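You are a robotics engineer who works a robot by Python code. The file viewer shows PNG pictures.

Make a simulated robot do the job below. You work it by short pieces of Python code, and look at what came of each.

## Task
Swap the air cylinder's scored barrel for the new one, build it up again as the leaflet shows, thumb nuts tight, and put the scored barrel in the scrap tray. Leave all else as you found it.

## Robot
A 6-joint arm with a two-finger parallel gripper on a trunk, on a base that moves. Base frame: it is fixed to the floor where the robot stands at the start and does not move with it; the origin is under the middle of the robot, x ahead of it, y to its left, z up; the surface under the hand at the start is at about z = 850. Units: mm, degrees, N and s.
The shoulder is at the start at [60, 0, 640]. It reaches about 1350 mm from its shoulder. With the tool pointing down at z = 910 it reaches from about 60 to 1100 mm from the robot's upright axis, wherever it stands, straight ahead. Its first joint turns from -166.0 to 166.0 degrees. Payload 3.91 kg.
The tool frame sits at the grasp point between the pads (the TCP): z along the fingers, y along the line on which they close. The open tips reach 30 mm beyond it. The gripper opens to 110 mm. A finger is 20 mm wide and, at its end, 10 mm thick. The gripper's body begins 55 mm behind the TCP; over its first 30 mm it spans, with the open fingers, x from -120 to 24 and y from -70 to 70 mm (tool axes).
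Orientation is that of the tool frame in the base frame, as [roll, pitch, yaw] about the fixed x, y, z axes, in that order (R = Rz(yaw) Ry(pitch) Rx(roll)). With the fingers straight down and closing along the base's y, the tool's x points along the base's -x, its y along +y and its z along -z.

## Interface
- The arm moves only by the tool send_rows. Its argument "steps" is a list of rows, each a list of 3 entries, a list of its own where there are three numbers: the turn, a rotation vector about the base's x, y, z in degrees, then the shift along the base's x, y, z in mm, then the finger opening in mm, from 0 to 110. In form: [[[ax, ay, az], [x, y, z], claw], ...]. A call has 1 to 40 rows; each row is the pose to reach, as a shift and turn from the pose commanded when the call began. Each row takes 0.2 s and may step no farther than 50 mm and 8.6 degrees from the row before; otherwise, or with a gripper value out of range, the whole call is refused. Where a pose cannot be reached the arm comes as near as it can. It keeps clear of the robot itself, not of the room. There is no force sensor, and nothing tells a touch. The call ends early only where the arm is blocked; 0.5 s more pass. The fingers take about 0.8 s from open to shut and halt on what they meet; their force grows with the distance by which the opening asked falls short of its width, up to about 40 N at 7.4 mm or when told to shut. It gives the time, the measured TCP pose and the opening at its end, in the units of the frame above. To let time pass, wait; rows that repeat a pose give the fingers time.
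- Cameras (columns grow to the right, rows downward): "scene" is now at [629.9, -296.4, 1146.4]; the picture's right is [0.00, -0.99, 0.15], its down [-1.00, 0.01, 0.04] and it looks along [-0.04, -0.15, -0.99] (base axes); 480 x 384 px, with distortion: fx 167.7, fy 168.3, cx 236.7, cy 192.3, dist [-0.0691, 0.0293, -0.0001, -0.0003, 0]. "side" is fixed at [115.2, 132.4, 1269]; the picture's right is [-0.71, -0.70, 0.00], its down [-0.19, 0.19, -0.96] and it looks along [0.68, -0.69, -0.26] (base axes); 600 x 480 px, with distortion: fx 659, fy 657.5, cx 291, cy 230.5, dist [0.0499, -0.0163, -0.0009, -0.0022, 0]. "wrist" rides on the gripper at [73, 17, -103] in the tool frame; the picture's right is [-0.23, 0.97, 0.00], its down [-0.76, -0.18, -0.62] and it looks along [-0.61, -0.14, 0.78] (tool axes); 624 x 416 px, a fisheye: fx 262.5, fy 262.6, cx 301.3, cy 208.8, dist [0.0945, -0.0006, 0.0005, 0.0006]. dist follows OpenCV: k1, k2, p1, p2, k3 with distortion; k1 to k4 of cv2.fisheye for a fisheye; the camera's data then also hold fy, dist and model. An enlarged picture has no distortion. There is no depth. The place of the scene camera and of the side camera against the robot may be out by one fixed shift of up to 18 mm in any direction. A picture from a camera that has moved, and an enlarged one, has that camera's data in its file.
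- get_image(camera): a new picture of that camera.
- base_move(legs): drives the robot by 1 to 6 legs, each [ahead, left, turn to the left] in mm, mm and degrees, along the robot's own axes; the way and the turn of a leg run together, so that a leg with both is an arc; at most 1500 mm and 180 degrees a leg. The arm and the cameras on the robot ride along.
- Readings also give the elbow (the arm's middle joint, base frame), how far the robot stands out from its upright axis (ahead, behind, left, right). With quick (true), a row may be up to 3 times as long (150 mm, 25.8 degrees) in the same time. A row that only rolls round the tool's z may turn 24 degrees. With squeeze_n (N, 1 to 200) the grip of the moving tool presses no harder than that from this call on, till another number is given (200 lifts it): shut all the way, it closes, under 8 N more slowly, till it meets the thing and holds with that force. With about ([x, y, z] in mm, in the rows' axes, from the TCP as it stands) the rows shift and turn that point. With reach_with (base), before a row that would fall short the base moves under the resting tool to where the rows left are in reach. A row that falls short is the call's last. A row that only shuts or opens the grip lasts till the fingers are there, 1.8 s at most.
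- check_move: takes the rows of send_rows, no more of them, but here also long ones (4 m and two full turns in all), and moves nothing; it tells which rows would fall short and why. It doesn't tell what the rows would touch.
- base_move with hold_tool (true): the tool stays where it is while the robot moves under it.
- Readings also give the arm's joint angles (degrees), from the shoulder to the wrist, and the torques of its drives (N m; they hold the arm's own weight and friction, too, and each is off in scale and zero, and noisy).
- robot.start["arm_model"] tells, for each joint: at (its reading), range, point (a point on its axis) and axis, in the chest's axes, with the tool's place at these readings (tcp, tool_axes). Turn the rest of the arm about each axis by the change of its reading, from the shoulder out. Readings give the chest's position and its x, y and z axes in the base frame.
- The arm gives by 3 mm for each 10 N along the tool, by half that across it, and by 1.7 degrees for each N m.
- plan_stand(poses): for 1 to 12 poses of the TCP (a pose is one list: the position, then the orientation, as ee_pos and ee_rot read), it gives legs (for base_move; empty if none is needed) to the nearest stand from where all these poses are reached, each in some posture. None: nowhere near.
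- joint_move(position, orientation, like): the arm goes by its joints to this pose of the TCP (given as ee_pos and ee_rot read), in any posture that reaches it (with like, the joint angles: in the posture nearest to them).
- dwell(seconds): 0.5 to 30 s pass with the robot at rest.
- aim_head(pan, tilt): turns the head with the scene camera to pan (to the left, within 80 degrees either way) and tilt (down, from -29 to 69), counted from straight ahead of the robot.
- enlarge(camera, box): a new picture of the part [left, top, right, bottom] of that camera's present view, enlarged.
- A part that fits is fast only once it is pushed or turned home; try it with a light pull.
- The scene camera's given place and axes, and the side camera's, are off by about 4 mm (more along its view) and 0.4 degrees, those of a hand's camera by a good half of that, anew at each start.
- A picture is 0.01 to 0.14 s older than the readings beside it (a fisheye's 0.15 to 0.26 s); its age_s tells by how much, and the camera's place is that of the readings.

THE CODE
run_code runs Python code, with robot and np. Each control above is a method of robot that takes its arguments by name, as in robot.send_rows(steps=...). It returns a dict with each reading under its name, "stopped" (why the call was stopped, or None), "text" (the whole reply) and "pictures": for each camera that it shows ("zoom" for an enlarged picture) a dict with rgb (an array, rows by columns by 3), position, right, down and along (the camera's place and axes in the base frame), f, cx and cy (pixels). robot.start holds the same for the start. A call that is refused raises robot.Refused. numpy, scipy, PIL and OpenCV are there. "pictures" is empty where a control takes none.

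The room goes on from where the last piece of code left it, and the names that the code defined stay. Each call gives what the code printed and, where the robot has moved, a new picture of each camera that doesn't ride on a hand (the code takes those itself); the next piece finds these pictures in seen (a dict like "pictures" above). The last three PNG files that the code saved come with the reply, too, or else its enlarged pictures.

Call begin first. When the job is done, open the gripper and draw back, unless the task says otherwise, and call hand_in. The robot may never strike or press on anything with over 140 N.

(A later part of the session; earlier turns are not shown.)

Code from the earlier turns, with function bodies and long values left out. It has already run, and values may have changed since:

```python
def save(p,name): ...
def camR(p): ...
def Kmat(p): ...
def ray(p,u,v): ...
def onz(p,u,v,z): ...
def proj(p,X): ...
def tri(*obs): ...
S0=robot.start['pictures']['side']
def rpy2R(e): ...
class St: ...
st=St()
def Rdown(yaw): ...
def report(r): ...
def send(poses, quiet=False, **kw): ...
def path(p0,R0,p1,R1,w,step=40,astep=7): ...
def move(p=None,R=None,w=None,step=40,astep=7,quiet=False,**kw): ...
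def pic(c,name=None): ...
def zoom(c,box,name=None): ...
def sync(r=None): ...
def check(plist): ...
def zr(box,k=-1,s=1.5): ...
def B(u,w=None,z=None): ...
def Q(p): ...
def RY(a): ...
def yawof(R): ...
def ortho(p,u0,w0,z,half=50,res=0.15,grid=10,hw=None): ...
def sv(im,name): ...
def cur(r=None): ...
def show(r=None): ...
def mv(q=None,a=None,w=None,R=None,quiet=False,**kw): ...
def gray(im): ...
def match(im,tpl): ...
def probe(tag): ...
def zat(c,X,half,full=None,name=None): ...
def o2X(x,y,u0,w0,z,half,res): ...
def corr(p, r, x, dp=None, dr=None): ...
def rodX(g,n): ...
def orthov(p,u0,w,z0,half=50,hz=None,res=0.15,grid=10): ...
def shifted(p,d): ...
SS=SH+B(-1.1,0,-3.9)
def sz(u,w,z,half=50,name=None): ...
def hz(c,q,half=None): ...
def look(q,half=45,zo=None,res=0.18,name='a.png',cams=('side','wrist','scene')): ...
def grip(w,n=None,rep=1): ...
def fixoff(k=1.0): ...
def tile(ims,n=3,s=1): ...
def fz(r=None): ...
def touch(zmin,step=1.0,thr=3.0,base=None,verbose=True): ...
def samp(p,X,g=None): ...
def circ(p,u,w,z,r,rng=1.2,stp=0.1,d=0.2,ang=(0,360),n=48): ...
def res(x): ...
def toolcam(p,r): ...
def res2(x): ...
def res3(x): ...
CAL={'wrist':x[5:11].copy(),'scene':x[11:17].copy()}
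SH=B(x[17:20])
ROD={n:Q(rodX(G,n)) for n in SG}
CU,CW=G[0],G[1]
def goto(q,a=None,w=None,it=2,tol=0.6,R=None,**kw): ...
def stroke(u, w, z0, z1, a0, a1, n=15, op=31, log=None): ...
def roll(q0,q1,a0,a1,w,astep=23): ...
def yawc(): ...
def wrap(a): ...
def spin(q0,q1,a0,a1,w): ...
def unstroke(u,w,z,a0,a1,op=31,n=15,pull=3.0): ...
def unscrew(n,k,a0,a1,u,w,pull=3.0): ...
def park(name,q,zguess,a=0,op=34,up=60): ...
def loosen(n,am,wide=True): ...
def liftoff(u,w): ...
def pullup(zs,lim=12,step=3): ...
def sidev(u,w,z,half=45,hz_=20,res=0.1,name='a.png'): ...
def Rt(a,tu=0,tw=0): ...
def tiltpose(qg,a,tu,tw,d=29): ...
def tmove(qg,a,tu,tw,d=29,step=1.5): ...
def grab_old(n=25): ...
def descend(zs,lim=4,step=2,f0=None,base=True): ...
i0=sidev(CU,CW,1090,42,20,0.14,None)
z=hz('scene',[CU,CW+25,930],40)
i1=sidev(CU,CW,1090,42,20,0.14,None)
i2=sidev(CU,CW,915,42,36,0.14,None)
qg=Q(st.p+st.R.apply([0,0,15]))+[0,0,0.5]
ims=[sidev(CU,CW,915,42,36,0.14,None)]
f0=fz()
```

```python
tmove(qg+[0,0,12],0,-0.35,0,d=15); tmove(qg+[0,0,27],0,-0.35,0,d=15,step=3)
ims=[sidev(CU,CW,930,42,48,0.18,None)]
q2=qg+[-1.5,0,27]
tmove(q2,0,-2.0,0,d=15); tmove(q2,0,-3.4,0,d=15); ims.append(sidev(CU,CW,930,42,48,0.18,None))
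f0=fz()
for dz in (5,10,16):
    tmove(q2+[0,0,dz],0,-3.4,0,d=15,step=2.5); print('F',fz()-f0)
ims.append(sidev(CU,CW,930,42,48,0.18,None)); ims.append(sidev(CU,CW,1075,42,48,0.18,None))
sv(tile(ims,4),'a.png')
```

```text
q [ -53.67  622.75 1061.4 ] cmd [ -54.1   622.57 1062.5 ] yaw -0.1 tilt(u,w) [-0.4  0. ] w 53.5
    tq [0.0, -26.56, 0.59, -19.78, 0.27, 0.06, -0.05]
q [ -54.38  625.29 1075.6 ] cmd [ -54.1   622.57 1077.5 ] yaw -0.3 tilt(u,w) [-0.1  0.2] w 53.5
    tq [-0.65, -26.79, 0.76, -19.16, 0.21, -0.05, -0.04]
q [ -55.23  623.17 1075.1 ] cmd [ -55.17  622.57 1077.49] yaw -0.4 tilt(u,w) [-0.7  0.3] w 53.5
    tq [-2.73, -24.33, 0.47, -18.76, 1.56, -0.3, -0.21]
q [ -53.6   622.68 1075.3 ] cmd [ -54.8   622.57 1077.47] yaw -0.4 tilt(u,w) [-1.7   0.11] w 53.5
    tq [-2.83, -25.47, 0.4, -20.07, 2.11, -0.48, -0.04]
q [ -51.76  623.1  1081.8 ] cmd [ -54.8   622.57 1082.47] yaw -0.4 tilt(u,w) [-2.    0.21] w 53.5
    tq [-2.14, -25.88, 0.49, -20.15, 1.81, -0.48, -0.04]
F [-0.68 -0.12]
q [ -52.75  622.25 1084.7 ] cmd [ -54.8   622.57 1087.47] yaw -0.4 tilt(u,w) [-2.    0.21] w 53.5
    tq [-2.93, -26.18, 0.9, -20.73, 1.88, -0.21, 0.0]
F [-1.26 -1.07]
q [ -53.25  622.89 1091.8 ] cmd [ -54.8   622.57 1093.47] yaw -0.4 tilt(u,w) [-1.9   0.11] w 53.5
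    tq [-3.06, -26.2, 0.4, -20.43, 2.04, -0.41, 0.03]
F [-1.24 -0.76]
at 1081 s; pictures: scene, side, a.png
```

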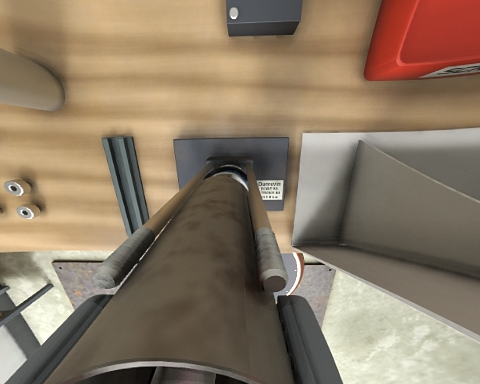

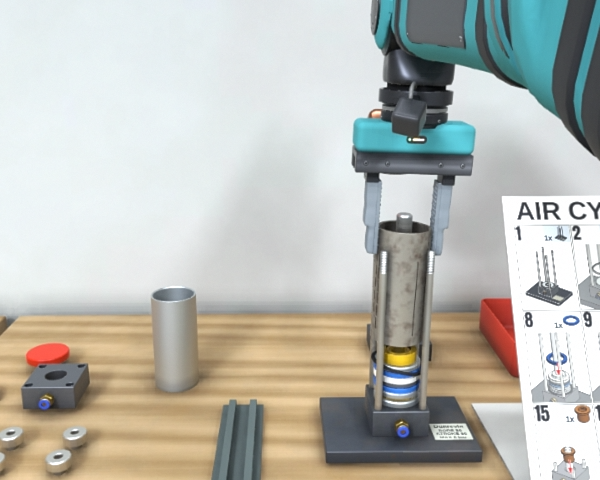

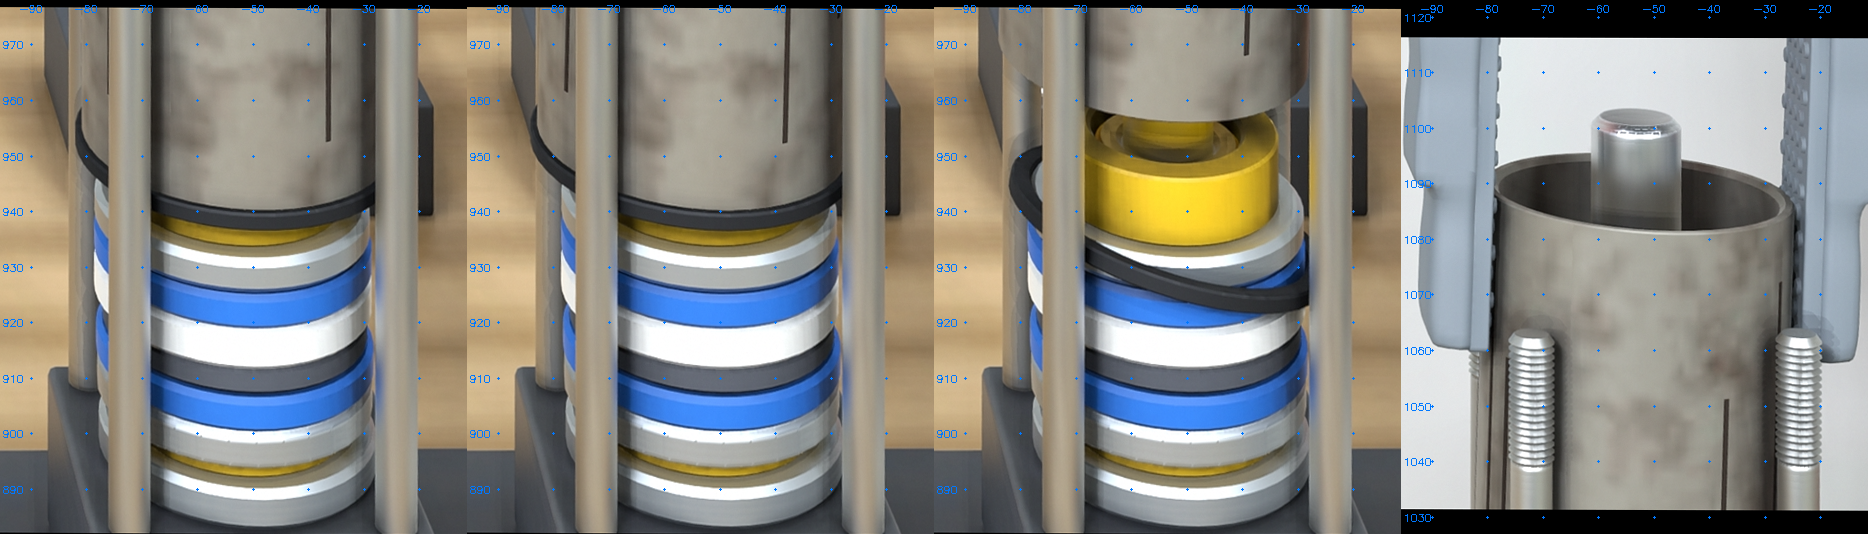

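```python
tmove(qg+[0,0,45],0,-0.2,0,d=15,step=2); mv([CU-0.3,CW-1,1097],0)
ok=pullup([1130,1170,1205,1245],step=6,lim=8)
i0=sidev(CU,CW,925,42,40,0.14,None); i1=sidev(CU,CW,1120,42,40,0.14,None); sv(tile([i0,i1],2),'a.png')
mv([CU,CW,1275],0); mv([60,760,1275],0,step=25)
Cs=corr(pic('scene'),st.last,CAL['scene'],SH); Ws=corr(pic('wrist'),st.last,CAL['wrist'])
sv(np.hstack([ortho(Cs,150,780,905,half=200,hw=200,res=0.5,grid=50),ortho(Ws,150,780,905,half=200,hw=200,res=0.5,grid=50)]),'b.png')
```

```text
q [ -53.17  623.1  1094.4 ] cmd [ -54.14  622.57 1095.5 ] yaw -0.1 tilt(u,w) [-0.2  0.2] w 53.5
    tq [-0.76, -26.7, 0.92, -18.77, 0.16, -0.02, -0.03]
q [ -53.74  623.81 1097.4 ] cmd [ -53.79  622.57 1097.  ] yaw -0.1 tilt(u,w) [0.3 0.1] w 53.5
[(1130, 1128.5, -0.9, 53.5), (1170, 1169.1, -0.1, 53.5), (1205, 1202.6, -0.7, 53.5), (1245, 1244.8, -1.9, 53.5)]
q [ -53.17  625.37 1275.2 ] cmd [ -53.49  623.57 1275.  ] yaw -0.1 tilt(u,w) [0.3 0.1] w 53.5
q [  24.47  717.01 1273.  ] cmd [  60.  760. 1275.] yaw -0.0 tilt(u,w) [0.1 0.5] w 53.5
at 1093 s; pictures: scene, side, a.png, b.png
```

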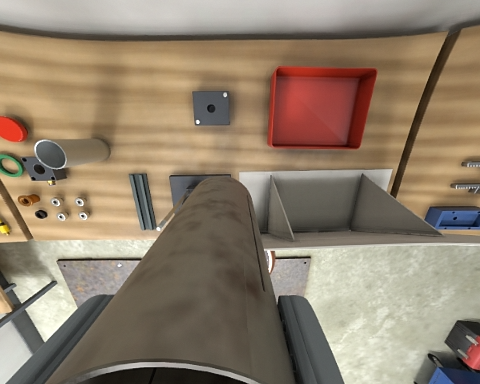

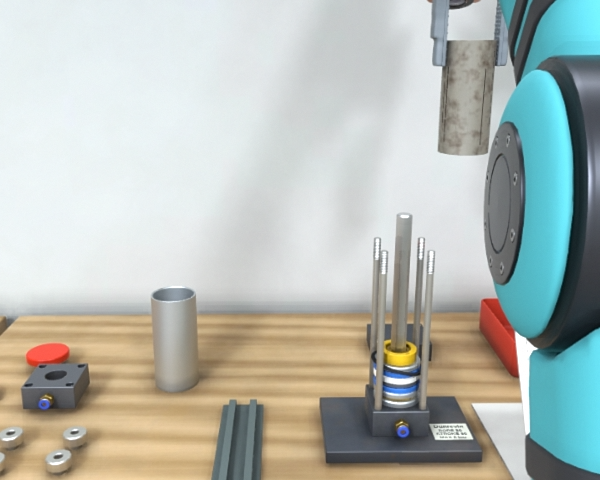

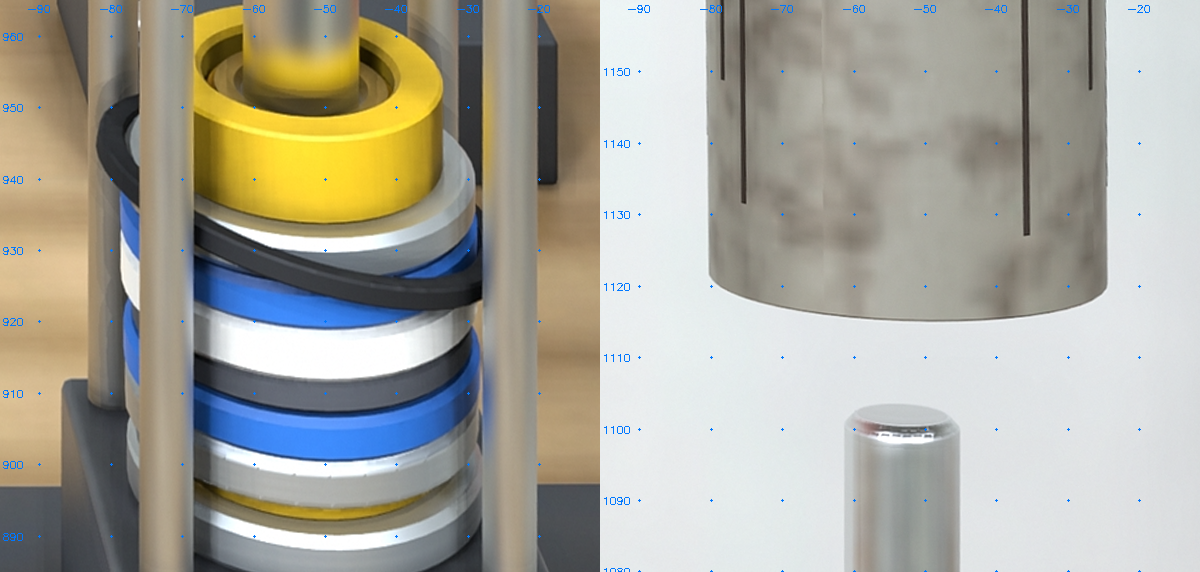

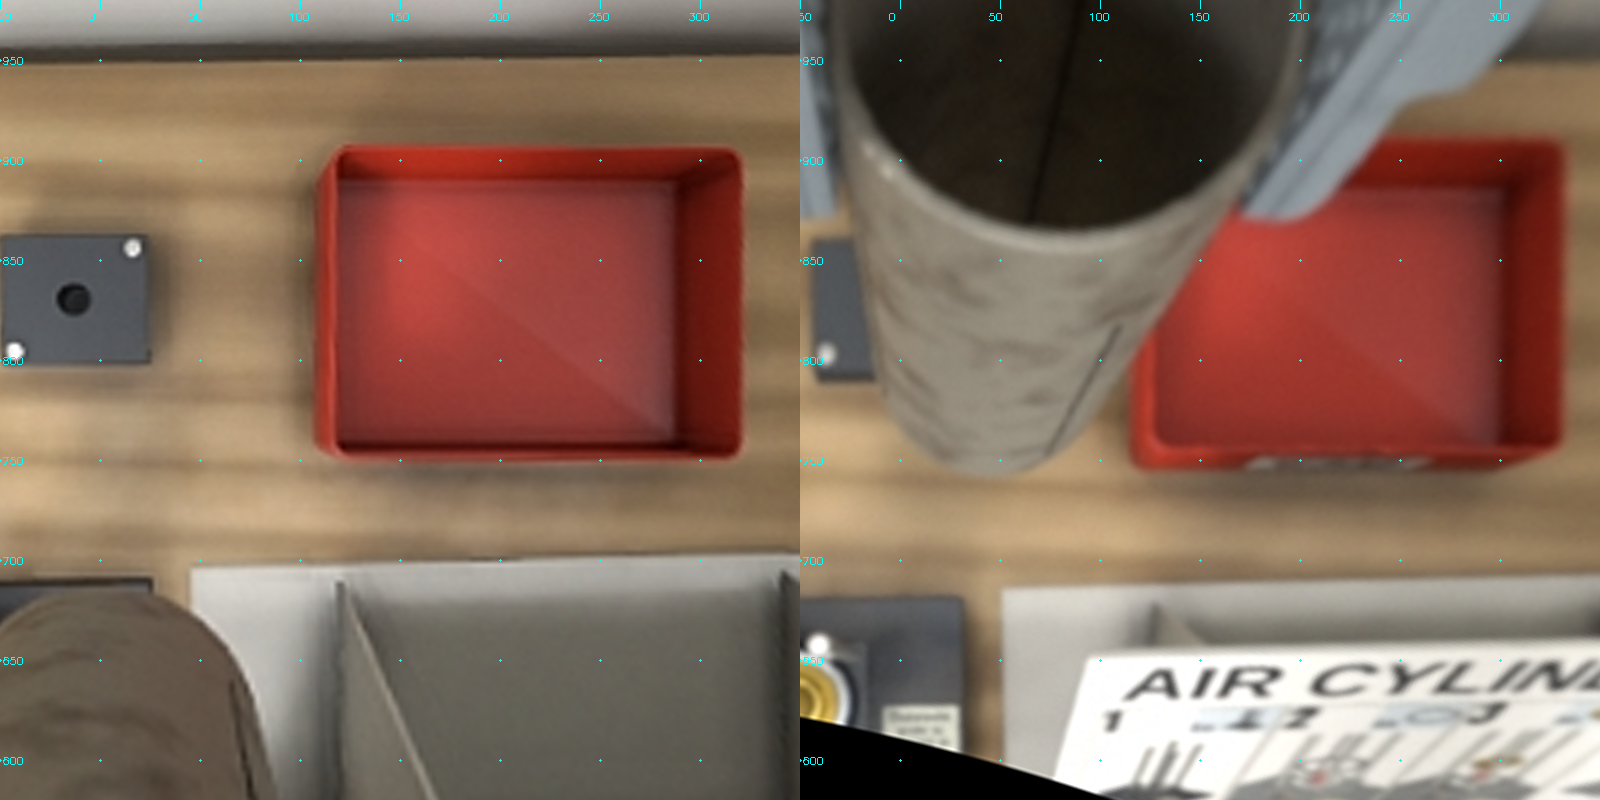

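```python
print(st.last['text'])
_send=send
def send(poses,quiet=False,**kw):
    r=_send(poses,quiet=quiet,**kw)
    if 'out of reach' in r['text'] or r['stopped']:
        print('!!!',[l for l in r['text'].split('\n') if 'reach' in l],r['stopped']); sync(r); raise RuntimeError('fell short')
    return r
sync()
uv=proj(Ws,B(94,652,905)); X,e=tri((shifted(S0,SS),502.5,196.5),(Ws,*uv)); print('leaflet corner',Q(X),e)
mv([-100,720,1250],0,step=20); mv([-180,720,1200],0,step=25); mv([-180,720,1000],0,step=25); goto([-180,720,980],0,it=2,step=5)
ok=touch(966,1.2,thr=3.5)
if ok:
    mv(Q(st.p)+[0,0,0.8],quiet=True); grip(68,None,2); mv([-180,720,993],step=8); grip(0,40); mv([-180,720,1030],step=8)
p=pic('side')
```

```text
time: 1093.4
ee_pos: [489.7, -524.3, 1273.0]
ee_rot: [-179.9, 0.5, 135.0]
width: 53.5
joint angles: [50.7, 15.2, 0.0, 48.8, -0.1, 115.4, -5.7]
joint torques: [-0.17, -41.97, 0.64, -15.89, 0.14, 0.05, -0.09]
elbow: [185.0, -157.0, 1198.1]
out of reach, approached as far as the arm can: row 6 (row 6: joint 5 at its end (1 is at the shoulder); short by 12.0 mm and 0.0 degrees)
joints allow a turn about the tool's z of: [140.0, -130.0]
robot x, y, heading: [-4.0, 0.1, 0.1]
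stands out: [595.0, 305.0, 305.0, 630.0]
chest position: [61.7, -2.3, 639.5]
chest axes: [[1.0, 0.0001, -0.0031], [-0.0001, 1.0, 0.0029], [0.0031, -0.0029, 1.0]]
head pan, tilt: [-0.1, 19.9]
leaflet corner [  53.71  648.85 1114.1 ] [1.4, 1.4]
q [ -99.7   721.11 1248.  ] cmd [-100.  720. 1250.] yaw -0.2 tilt(u,w) [0.3 0.5] w 53.5
q [-181.59  722.24 1200.7 ] cmd [-180.  720. 1200.] yaw -0.1 tilt(u,w) [ 0.4 -0.1] w 53.5
q [-182.43  719.69  998.4 ] cmd [-180.  720. 1000.] yaw -0.1 tilt(u,w) [ 0.4 -0.1] w 53.5
q [-181.44  718.14  978.4 ] cmd [-180.  720.  980.] yaw -0.1 tilt(u,w) [ 0.4 -0.1] w 53.5
touch [(978.8, 978.2, 0.1), (977.6, 977.4, -0.4), (976.4, 975.5, -0.1), (975.2, 973.6, -0.3), (974.0, 973.4, -0.1), (972.8, 973.3, 2.4), (971.6, 973.3, 6.6)]
q [-180.17  719.41  972.4 ] cmd [-180.   720.   972.4] yaw -0.2 tilt(u,w) [0.1 0.3] w 67.6
q [-180.03  719.13  992.4 ] cmd [-180.  720.  993.] yaw -0.2 tilt(u,w) [0.1 0.3] w 67.6
q [-180.03  718.84  992.8 ] cmd [-180.  720.  993.] yaw -0.1 tilt(u,w) [ 0.2 -0. ] w 53.5
q [-180.67  719.48 1029.5 ] cmd [-180.  720. 1030.] yaw -0.1 tilt(u,w) [ 0.2 -0. ] w 53.5
at 1109 s; pictures: scene, side
```

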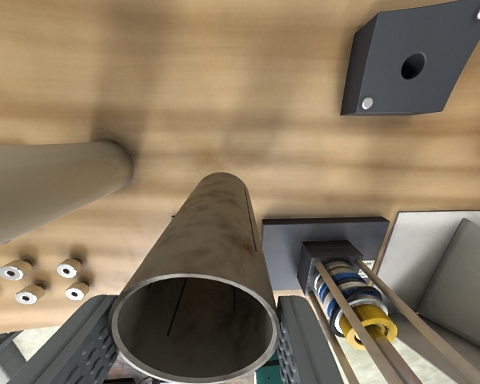

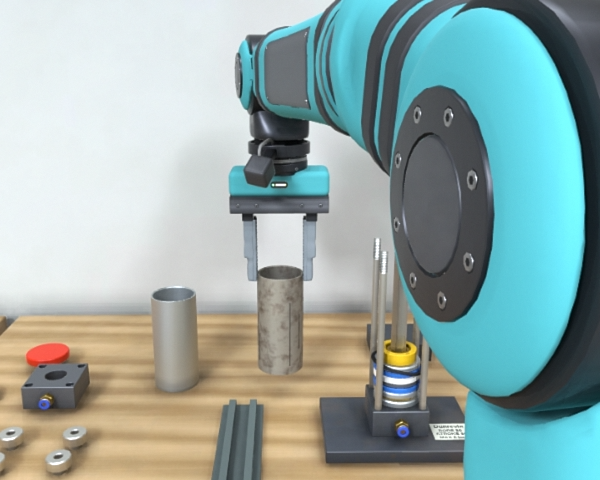

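```python
check([(B(-180,815,1130),RY(0)),(B(200,820,1130),RY(0)),(B(200,820,995),RY(0))])
mv([-180,815,1130],0,step=20); mv([200,820,1130],0,step=25); r=mv([200,820,1040],0,step=15); print(r['elbow'],r['joint angles'])
W=pic('wrist','w.png')
```

```text
every row is in reach
q [-180.81  813.38 1129.8 ] cmd [-180.  815. 1130.] yaw -0.1 tilt(u,w) [0.2 0.1] w 53.5
q [ 198.77  817.63 1133.1 ] cmd [ 200.  820. 1130.] yaw 0.1 tilt(u,w) [0.2 0.1] w 53.5
q [ 199.83  819.25 1038.9 ] cmd [ 200.  820. 1040.] yaw -0.1 tilt(u,w) [0.2 0.1] w 53.5
[178.3, -236.0, 1170.4] [62.4, 21.9, 0.0, 65.0, -0.2, 92.7, -17.3]
at 1117 s; pictures: scene, side, w.png
```

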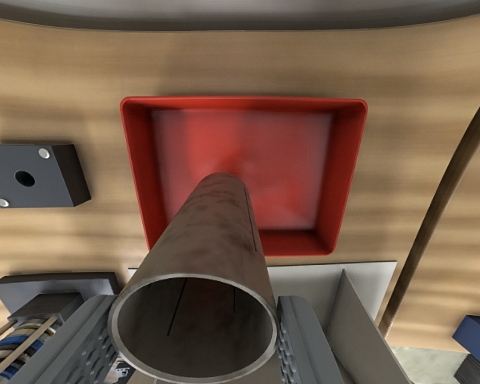

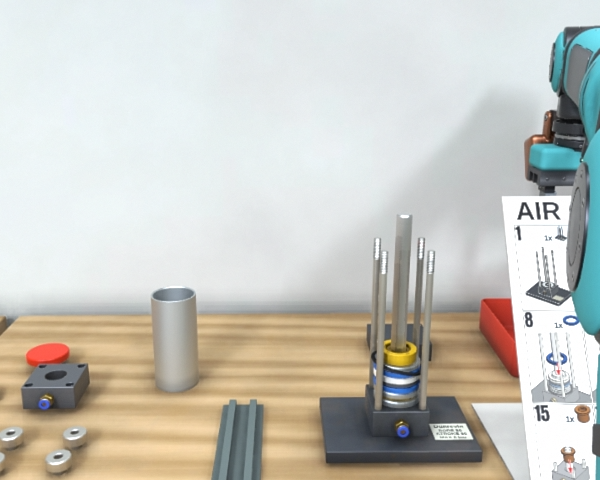

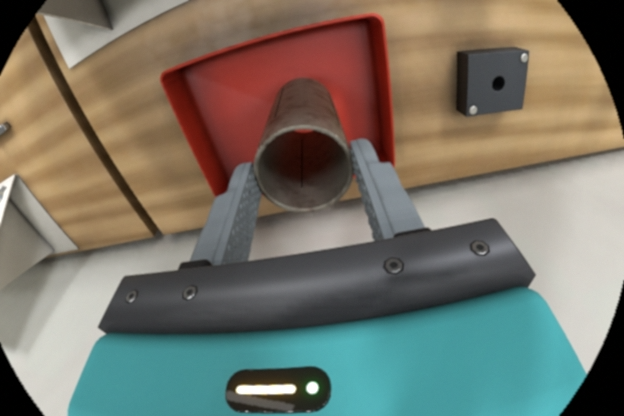

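```python
f0=fz()
ok=descend([1025,1012,1004],f0=f0,step=4,lim=3)
if ok: ok=touch(988,1.2,thr=3.2)
show()
if ok:
    mv(Q(st.p)+[0,0,0.8],quiet=True); grip(72,None,2); mv([200,820,1040],step=8)
    W=pic('wrist','w.png'); pic('scene','a.png')
    mv([200,820,1150],step=25)
```

```text
[(1025.0, 1025.2, -0.1), (1012.0, 1011.9, -0.1), (1004.0, 1004.2, -0.3)]
touch [(1002.8, 1001.4, 0.3), (1001.6, 1001.4, -0.2), (1000.4, 999.8, 0.4), (999.2, 997.8, 0.1), (998.0, 997.2, 0.4), (996.8, 997.1, -0.2), (995.6, 995.7, 2.1), (994.4, 995.7, 4.6)]
q [198.77 818.19 995.7 ] cmd [200.  820.  994.4] yaw -0.1 tilt(u,w) [0.3 0.1] w 53.5
q [200.25 819.54 993.7 ] cmd [200.  820.  995.2] yaw -0.1 tilt(u,w) [ 0.2 -0. ] w 72.2
q [ 199.05  818.76 1039.4 ] cmd [ 200.  820. 1040.] yaw -0.1 tilt(u,w) [ 0.2 -0. ] w 72.2
q [ 200.18  818.9  1148.4 ] cmd [ 200.  820. 1150.] yaw -0.1 tilt(u,w) [ 0.2 -0. ] w 72.2
at 1129 s; pictures: scene, side, w.png, a.png
```

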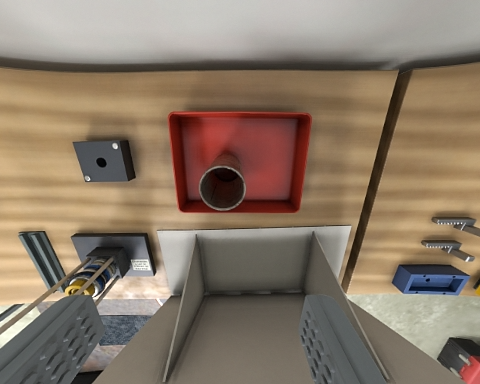

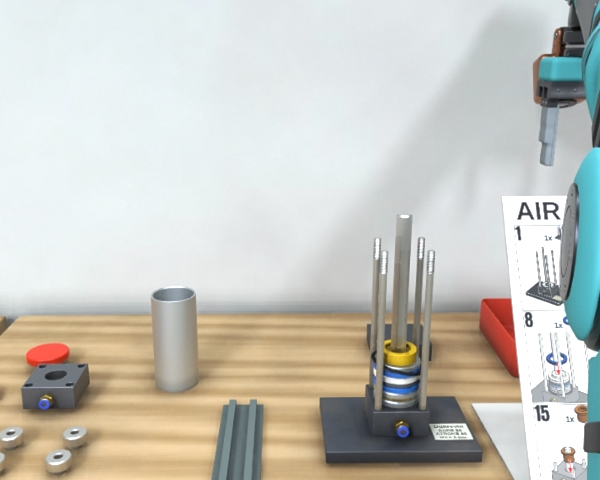

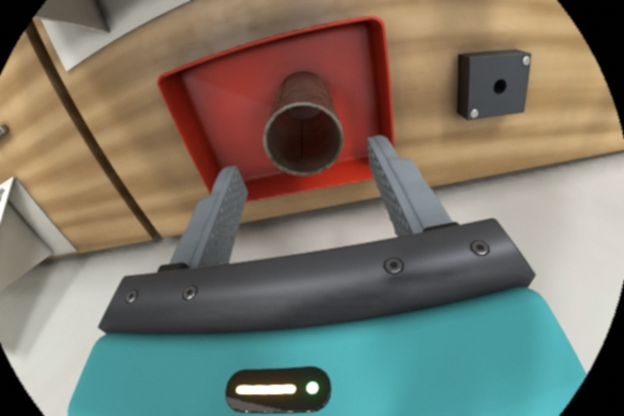

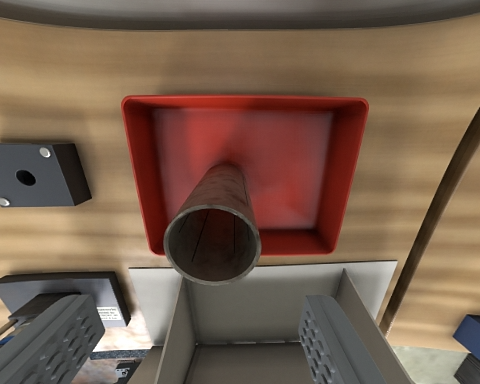

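```python
mv([0,800,1180],0,step=30,quiet=True); mv([CU,CW,1180],0,quiet=True); mv([CU,CW+25,1140],0,40,quiet=True)
a=hz('scene',[CU,CW,935],40); b=hz('wrist',[CU,CW,935],52)
mv([CU-25,CW,1145],90,quiet=True); mv([CU-70,CW,1100],90,step=15)
c=hz('scene',[CU,CW,935],48)
mv([CU-110,CW,1030],90,step=15)
d=hz('scene',[CU,CW,935],55)
sv(tile([a['rgb'],c['rgb'],d['rgb']],3),'a.png'); sv(ortho(b,CU,CW,940,half=40,res=0.13),'b.png')
```

```text
q [-123.89  623.1  1100.1 ] cmd [-123.49  623.57 1100.  ] yaw 89.6 tilt(u,w) [-0.1 -0.1] w 40.3
q [-162.85  621.9  1030.  ] cmd [-163.49  623.57 1030.  ] yaw 89.6 tilt(u,w) [-0.1 -0.1] w 40.3
at 1140 s; pictures: scene, side, a.png, b.png
```

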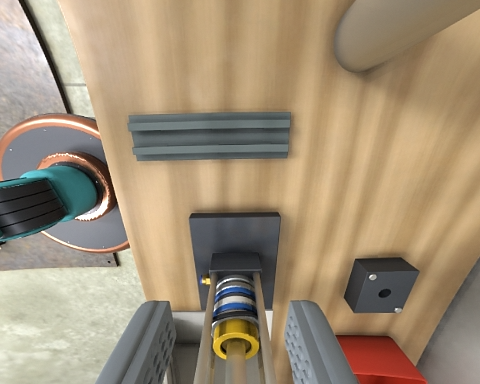

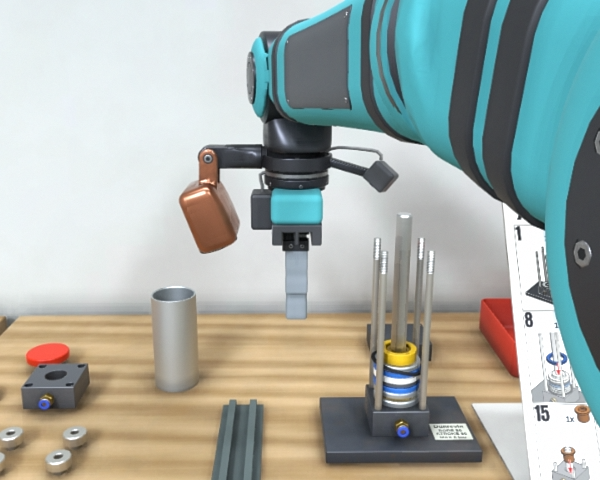

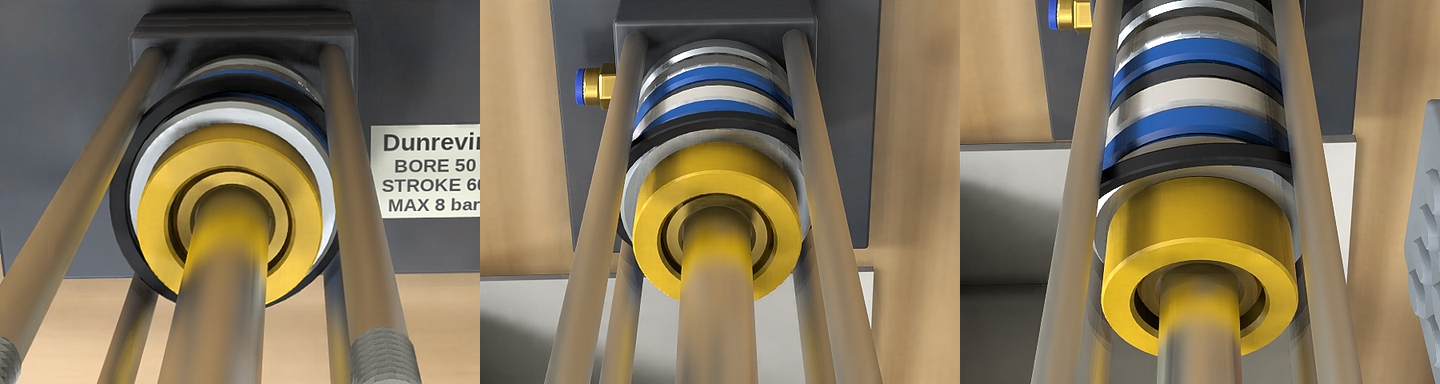

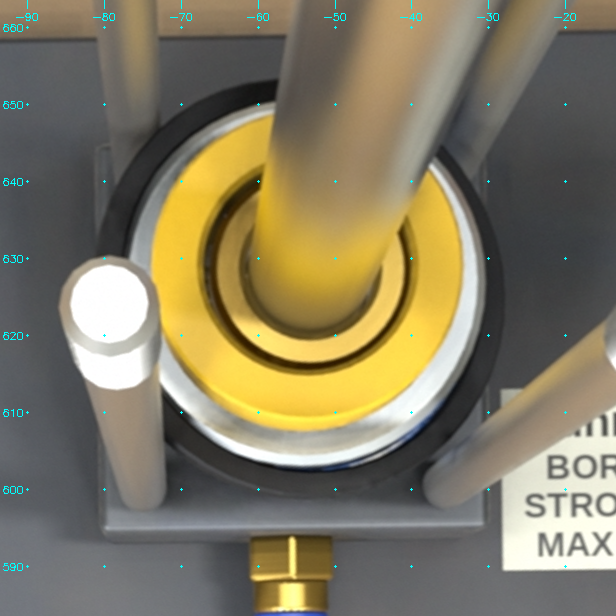

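```python
mv([CU-140,CW,1120],90,70,step=20,quiet=True); mv([-312.3,743.3,1100],0,70,quiet=True); goto([-312.3,743.3,1015],0,70,it=3,step=20)
L=look([-312.3,744.3,970.3],half=36,res=0.13,cams=('wrist','scene'))
for c in ('wrist','scene'): print(c,circ(L[c],-312.3,744.3,970.3,27.4,2.0,0.1))
```

```text
q [-311.83  743.03 1015.6 ] cmd [-312.3  743.3 1015. ] yaw -0.2 tilt(u,w) [0.  0.1] w 69.8
wrist (array([-313.8,  744.5,  970.3]), 6.603586673736572)
scene (array([-312.6,  744.2,  970.3]), 8.89210033416748)
at 1147 s; pictures: scene, side, a.png
```

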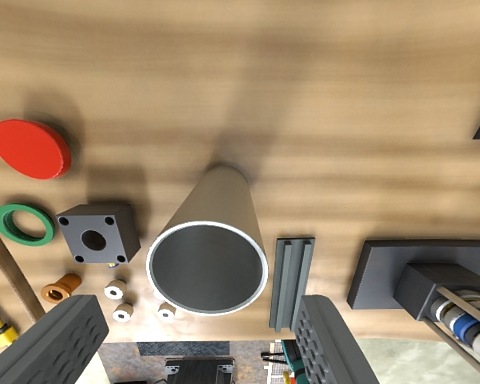

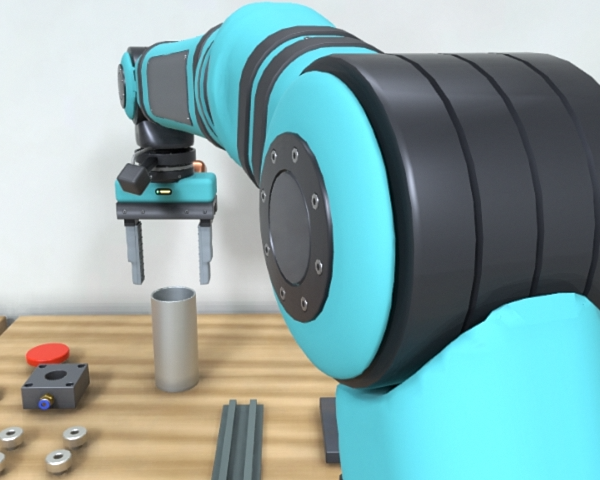

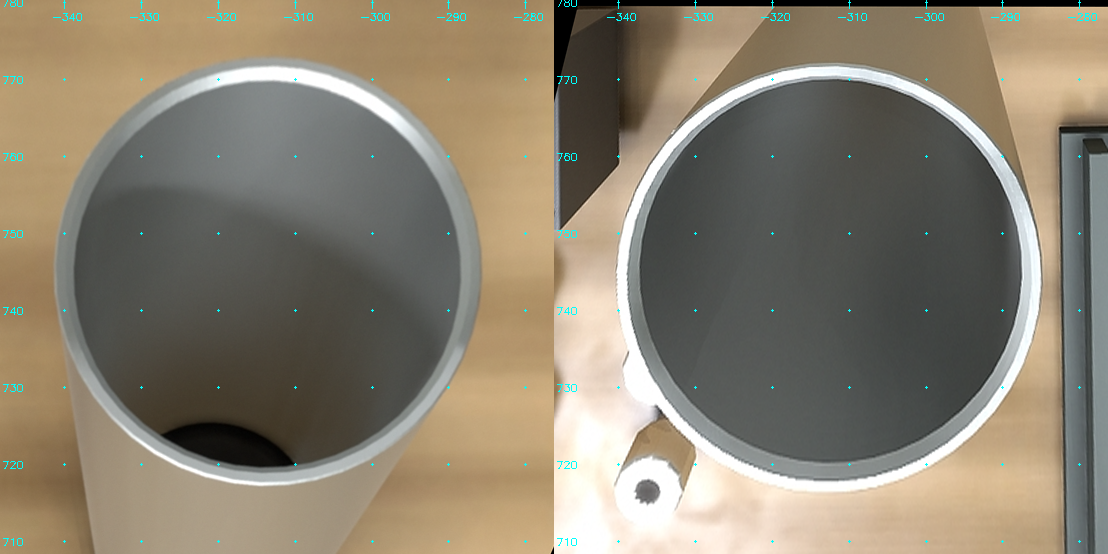

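```python
goto([-312.8,743.5,988.5],0,70,it=3,step=8); grip(0,35)
mv([-312.8,743.5,1010],step=6,quiet=True); mv([-290,700,1255],step=25,quiet=True); goto([CU-0.3,CW-1,1255],0,it=3,step=20)
i1=sidev(CU,CW,1110,42,25,0.14,None)
goto([CU-0.3,CW-1,1212],0,it=3,step=8)
i2=sidev(CU,CW,1072,42,25,0.14,None)
sv(tile([i1,i2],3),'a.png')
L=look([CU,CW,1070.3],half=42,res=0.14,cams=('wrist','scene'),name='b.png')
```

```text
q [-311.27  742.04  989.2 ] cmd [-312.8  743.5  988.5] yaw -0.2 tilt(u,w) [0.  0.1] w 69.8
q [-311.34  741.97  989.5 ] cmd [-312.8  743.5  988.5] yaw -0.2 tilt(u,w) [ 0.1 -0.1] w 54.1
q [ -53.81  622.32 1255.2 ] cmd [ -53.79  622.57 1255.  ] yaw -0.2 tilt(u,w) [ 0.2 -0.1] w 54.1
q [ -53.95  622.32 1212.2 ] cmd [ -53.79  622.57 1212.  ] yaw -0.2 tilt(u,w) [ 0.1 -0.2] w 54.1
at 1161 s; pictures: scene, side, a.png, b.png
```

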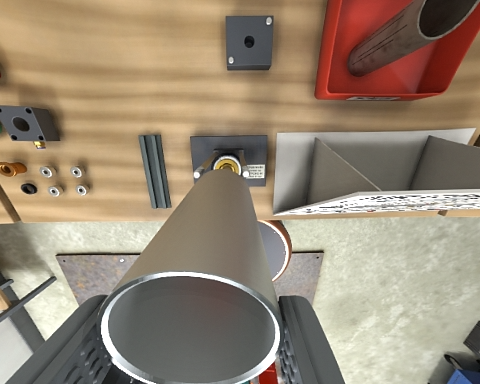

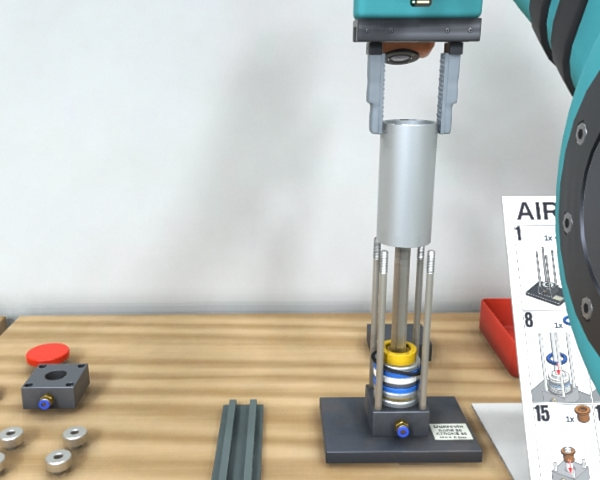

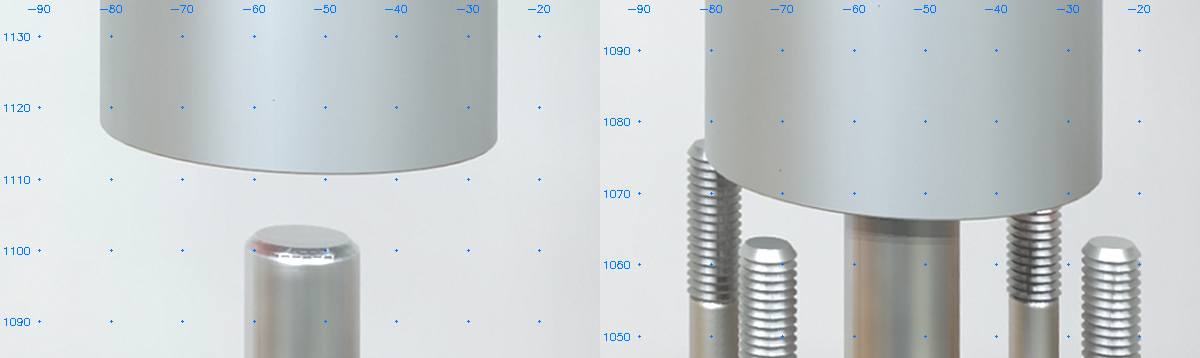

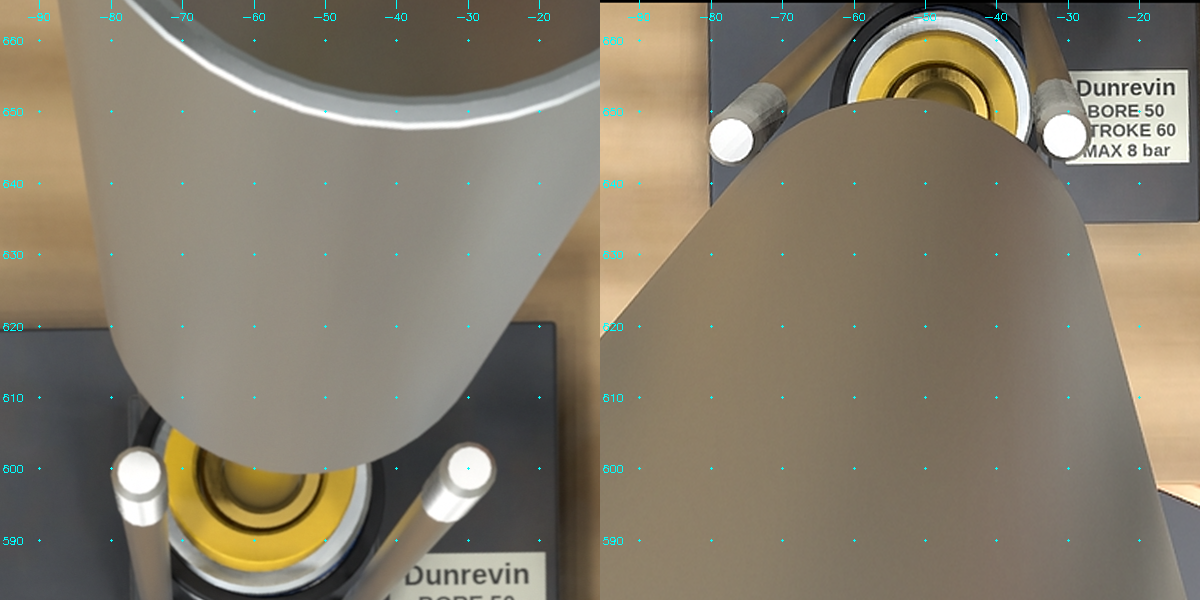

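```python
def tipbias(p,names,rng=2.0):
    d=[]
    for n in names:
        c,s_=circ(p,*ROD[n],3.0,rng,0.1); d.append(c[:2]-ROD[n][:2])
    return np.array(d)
def footpos(L,zf,r=27.5,g=(CU,CW)):
    o=[]
    for c,names,ang in (('wrist',('FL','FR'),(215,325)),('scene',('BL','BR'),(35,145))):
        b=tipbias(L[c],names); m=b.mean(0); cc,s_=circ(L[c],g[0]+m[0],g[1]+m[1],zf,r,3.5,0.1,ang=ang)
        o.append(cc[:2]-m-[CU,CW]); print(c,'bias',b.ravel(),'foot off',o[-1],round(s_,1))
    return np.mean(o,0)
print(footpos(L,1074.6))
qg=Q(st.p+st.R.apply([0,0,24]))
TU,TW=0.0,-0.6; qg=qg+[0,-1.3,0]
tmove(qg,0,TU,TW,d=24)
L=look([CU,CW,1070.3],half=42,res=0.16,name='b.png'); print(footpos(L,1074.6))
```

```text
wrist bias [ 0.4 -0.6  0.2 -0.5] foot off [-0.5  2.9] 8.8
scene bias [-0.1 -0.6  0.  -0.5] foot off [0.  2.3] 7.2
[-0.25  2.6 ]
q [ -54.02  621.69 1212.4 ] cmd [ -53.79  621.52 1212.  ] yaw -0.1 tilt(u,w) [ 0.1 -0.5] w 54.1
    tq [0.24, -27.81, 0.68, -18.08, 0.24, -0.08, -0.1]
wrist bias [ 0.5 -2.   0.6 -1.9] foot off [-0.2  1.7] 9.2
scene bias [-0.1 -0.7  0.  -0.6] foot off [0.  0.6] 6.8
[-0.1   1.15]
at 1162 s; pictures: scene, side, b.png
```

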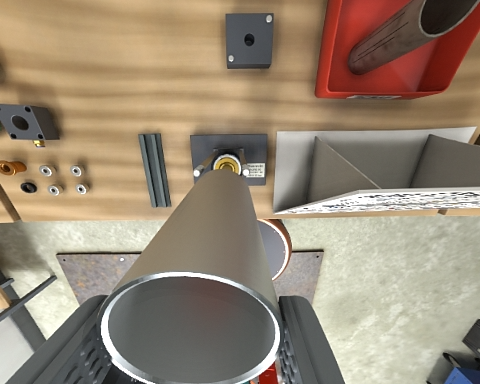

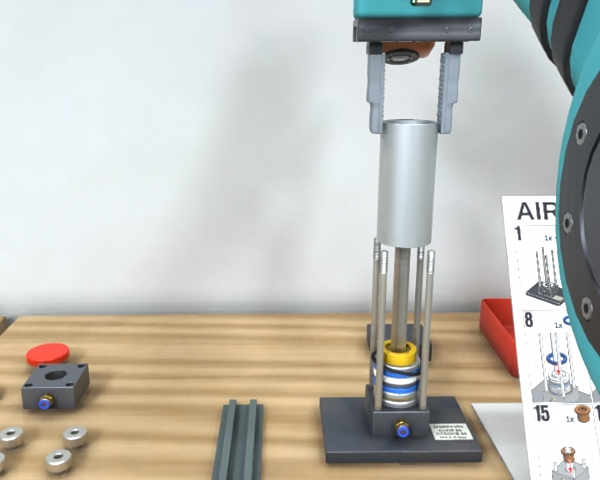

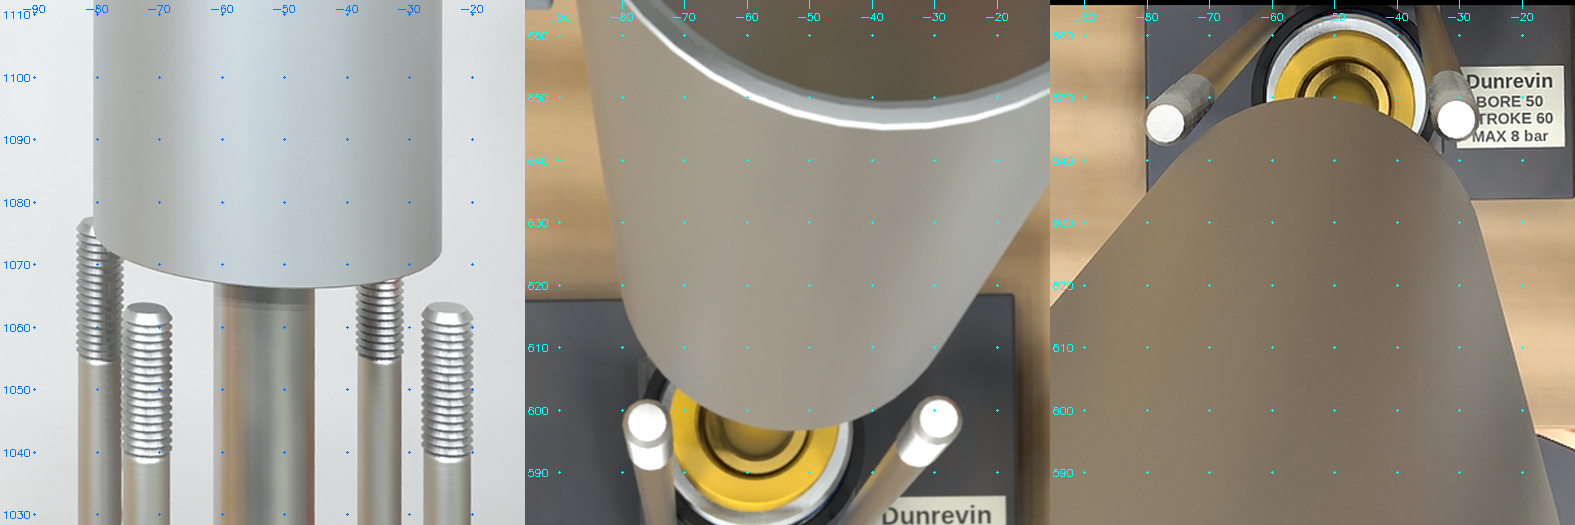

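```python
mv(Q(st.p)+[0,-0.8,0],quiet=True); f0=fz()
ok=descend([1208,1205,1202,1190,1170,1140,1110,1092],f0=f0,step=3)
show()
i0=sidev(CU,CW,940,42,30,0.14,None)
a=hz('scene',[CU,CW+20,945],40); b=hz('wrist',[CU,CW-20,945],52)
sv(tile([i0,ortho(b,CU,CW,950,half=40,res=0.16),ortho(a,CU,CW,950,half=40,res=0.16)],3),'a.png')
```

```text
[(1208.0, 1208.4, -0.6), (1205.0, 1205.1, -0.6), (1202.0, 1201.7, -0.4), (1190.0, 1191.2, -0.0), (1170.0, 1170.6, -0.1), (1140.0, 1140.7, 0.9), (1110.0, 1111.9, 0.9), (1092.0, 1093.3, 1.0)]
q [ -53.53  621.19 1093.3 ] cmd [ -53.79  620.72 1092.  ] yaw -0.1 tilt(u,w) [-0.  -0.7] w 54.1
at 1174 s; pictures: scene, side, a.png
```

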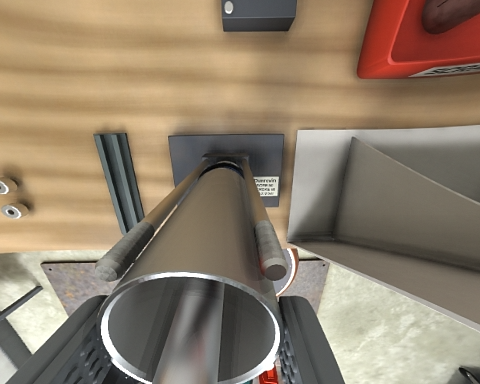

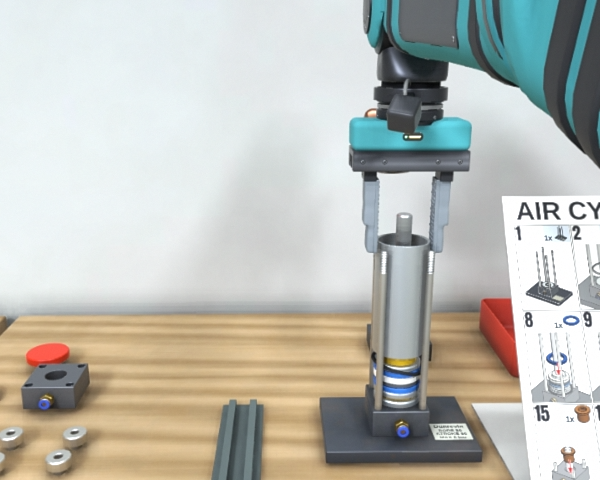

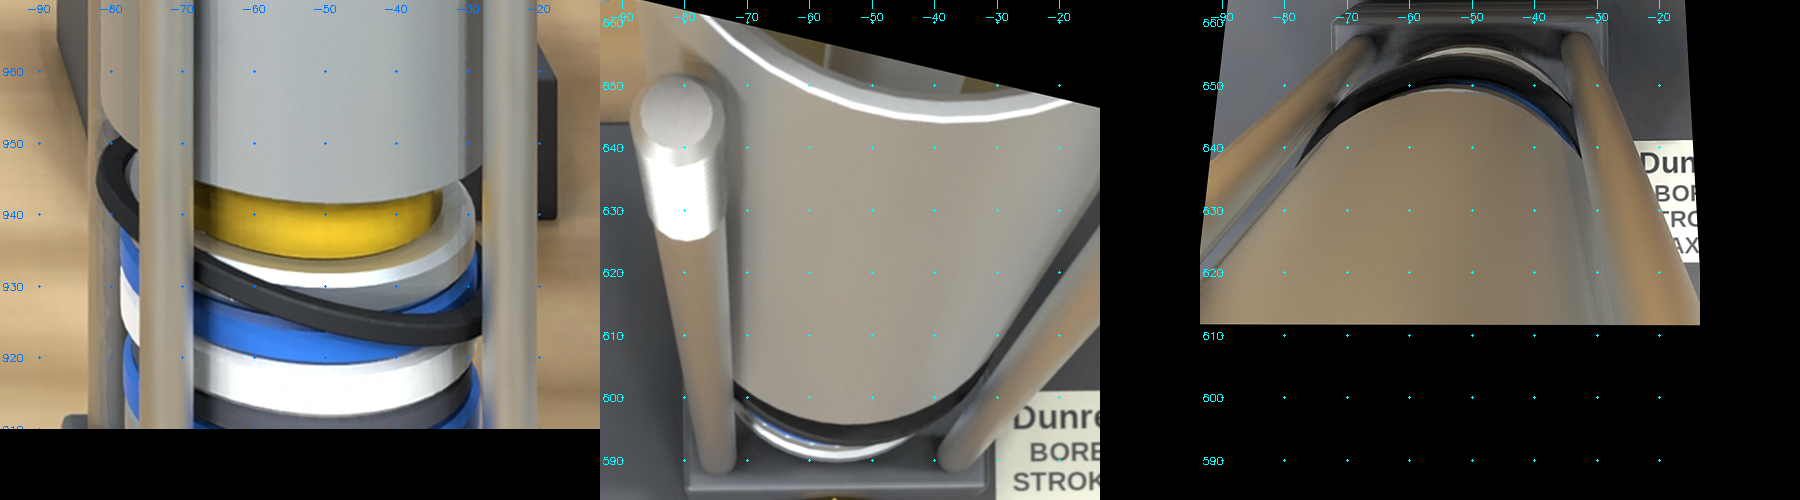

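```python
f0=fz()
ok=descend([1086,1084,1082,1080,1078,1076,1074],f0=f0,step=1.0,lim=4)
i0=sidev(CU,CW,915,42,42,0.14,None); i1=sidev(CU,CW,1075,42,42,0.14,None); sv(tile([i0,i1],2),'a.png')
```

```text
[(1086.0, 1090.3, 1.0), (1084.0, 1086.3, 0.9), (1082.0, 1083.1, -0.2), (1080.0, 1081.8, -0.4), (1078.0, 1079.1, 0.7), (1076.0, 1077.7, 0.9), (1074.0, 1075.5, -0.1)]
at 1179 s; pictures: scene, side, a.png
```

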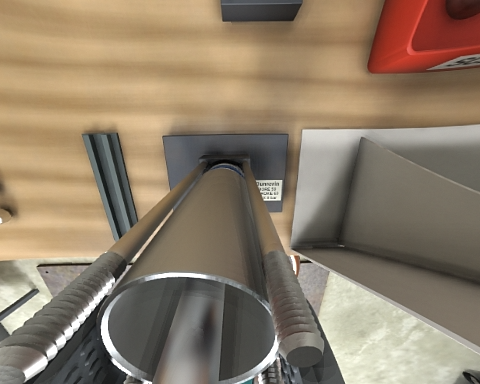

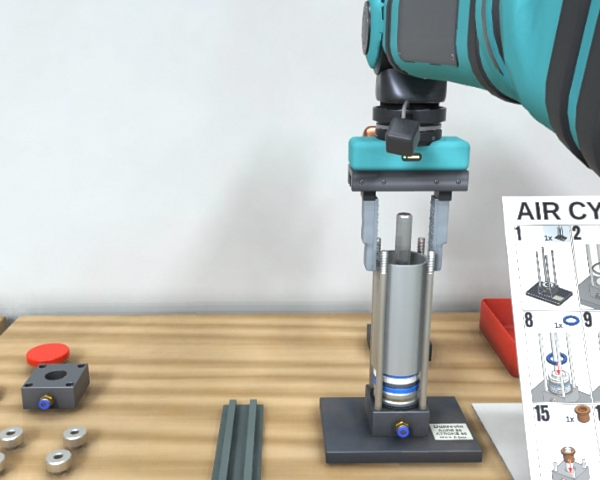

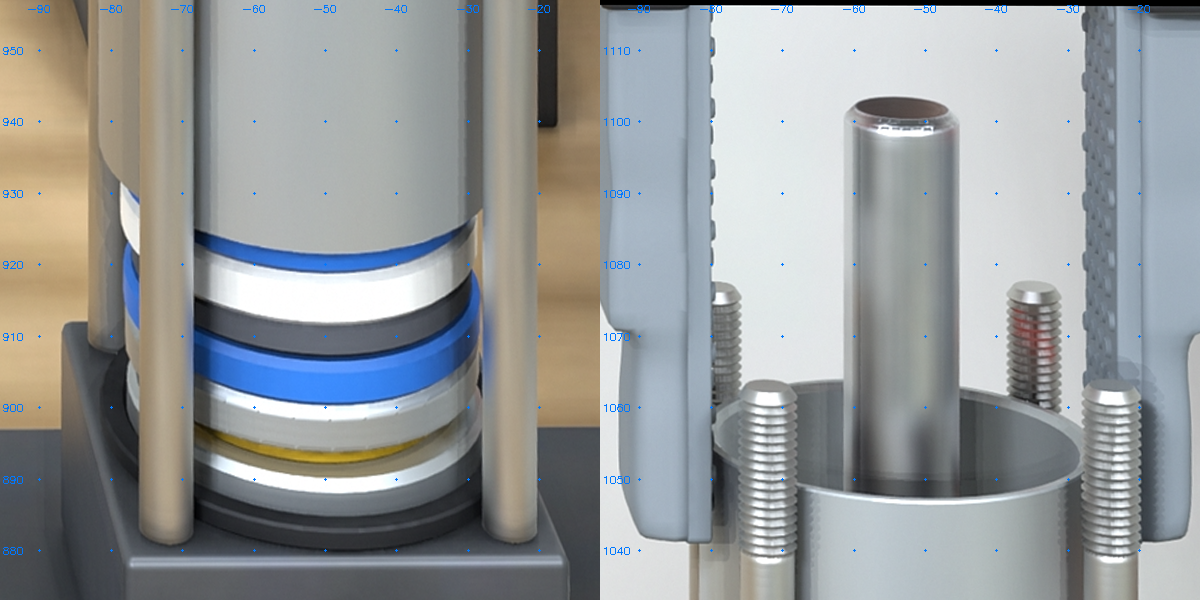

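```python
ok=descend([1072,1070,1068,1066,1064,1062,1060,1058,1056,1054,1052,1050,1048.5,1047],f0=f0,step=1.0,lim=3.5)
i0=sidev(CU,CW,915,42,42,0.14,None); i1=sidev(CU,CW,1065,42,42,0.14,None); sv(tile([i0,i1],2),'a.png'); show()
```

```text
[(1072.0, 1075.1, 2.9), (1070.0, 1069.6, 0.2), (1068.0, 1067.9, 0.1), (1066.0, 1066.6, 0.6), (1064.0, 1063.5, 0.6), (1062.0, 1063.3, 0.7), (1060.0, 1061.3, 0.5), (1058.0, 1060.6, 0.3), (1056.0, 1058.2, 1.0), (1054.0, 1053.9, 0.4), (1052.0, 1054.6, 0.1), (1050.0, 1051.5, -0.0), (1048.5, 1049.9, -0.1), (1047.0, 1046.9, 0.1)]
q [ -53.03  620.42 1046.9 ] cmd [ -53.79  620.72 1047.  ] yaw -0.2 tilt(u,w) [-0.  -0.7] w 54.1
at 1190 s; pictures: scene, side, a.png
```

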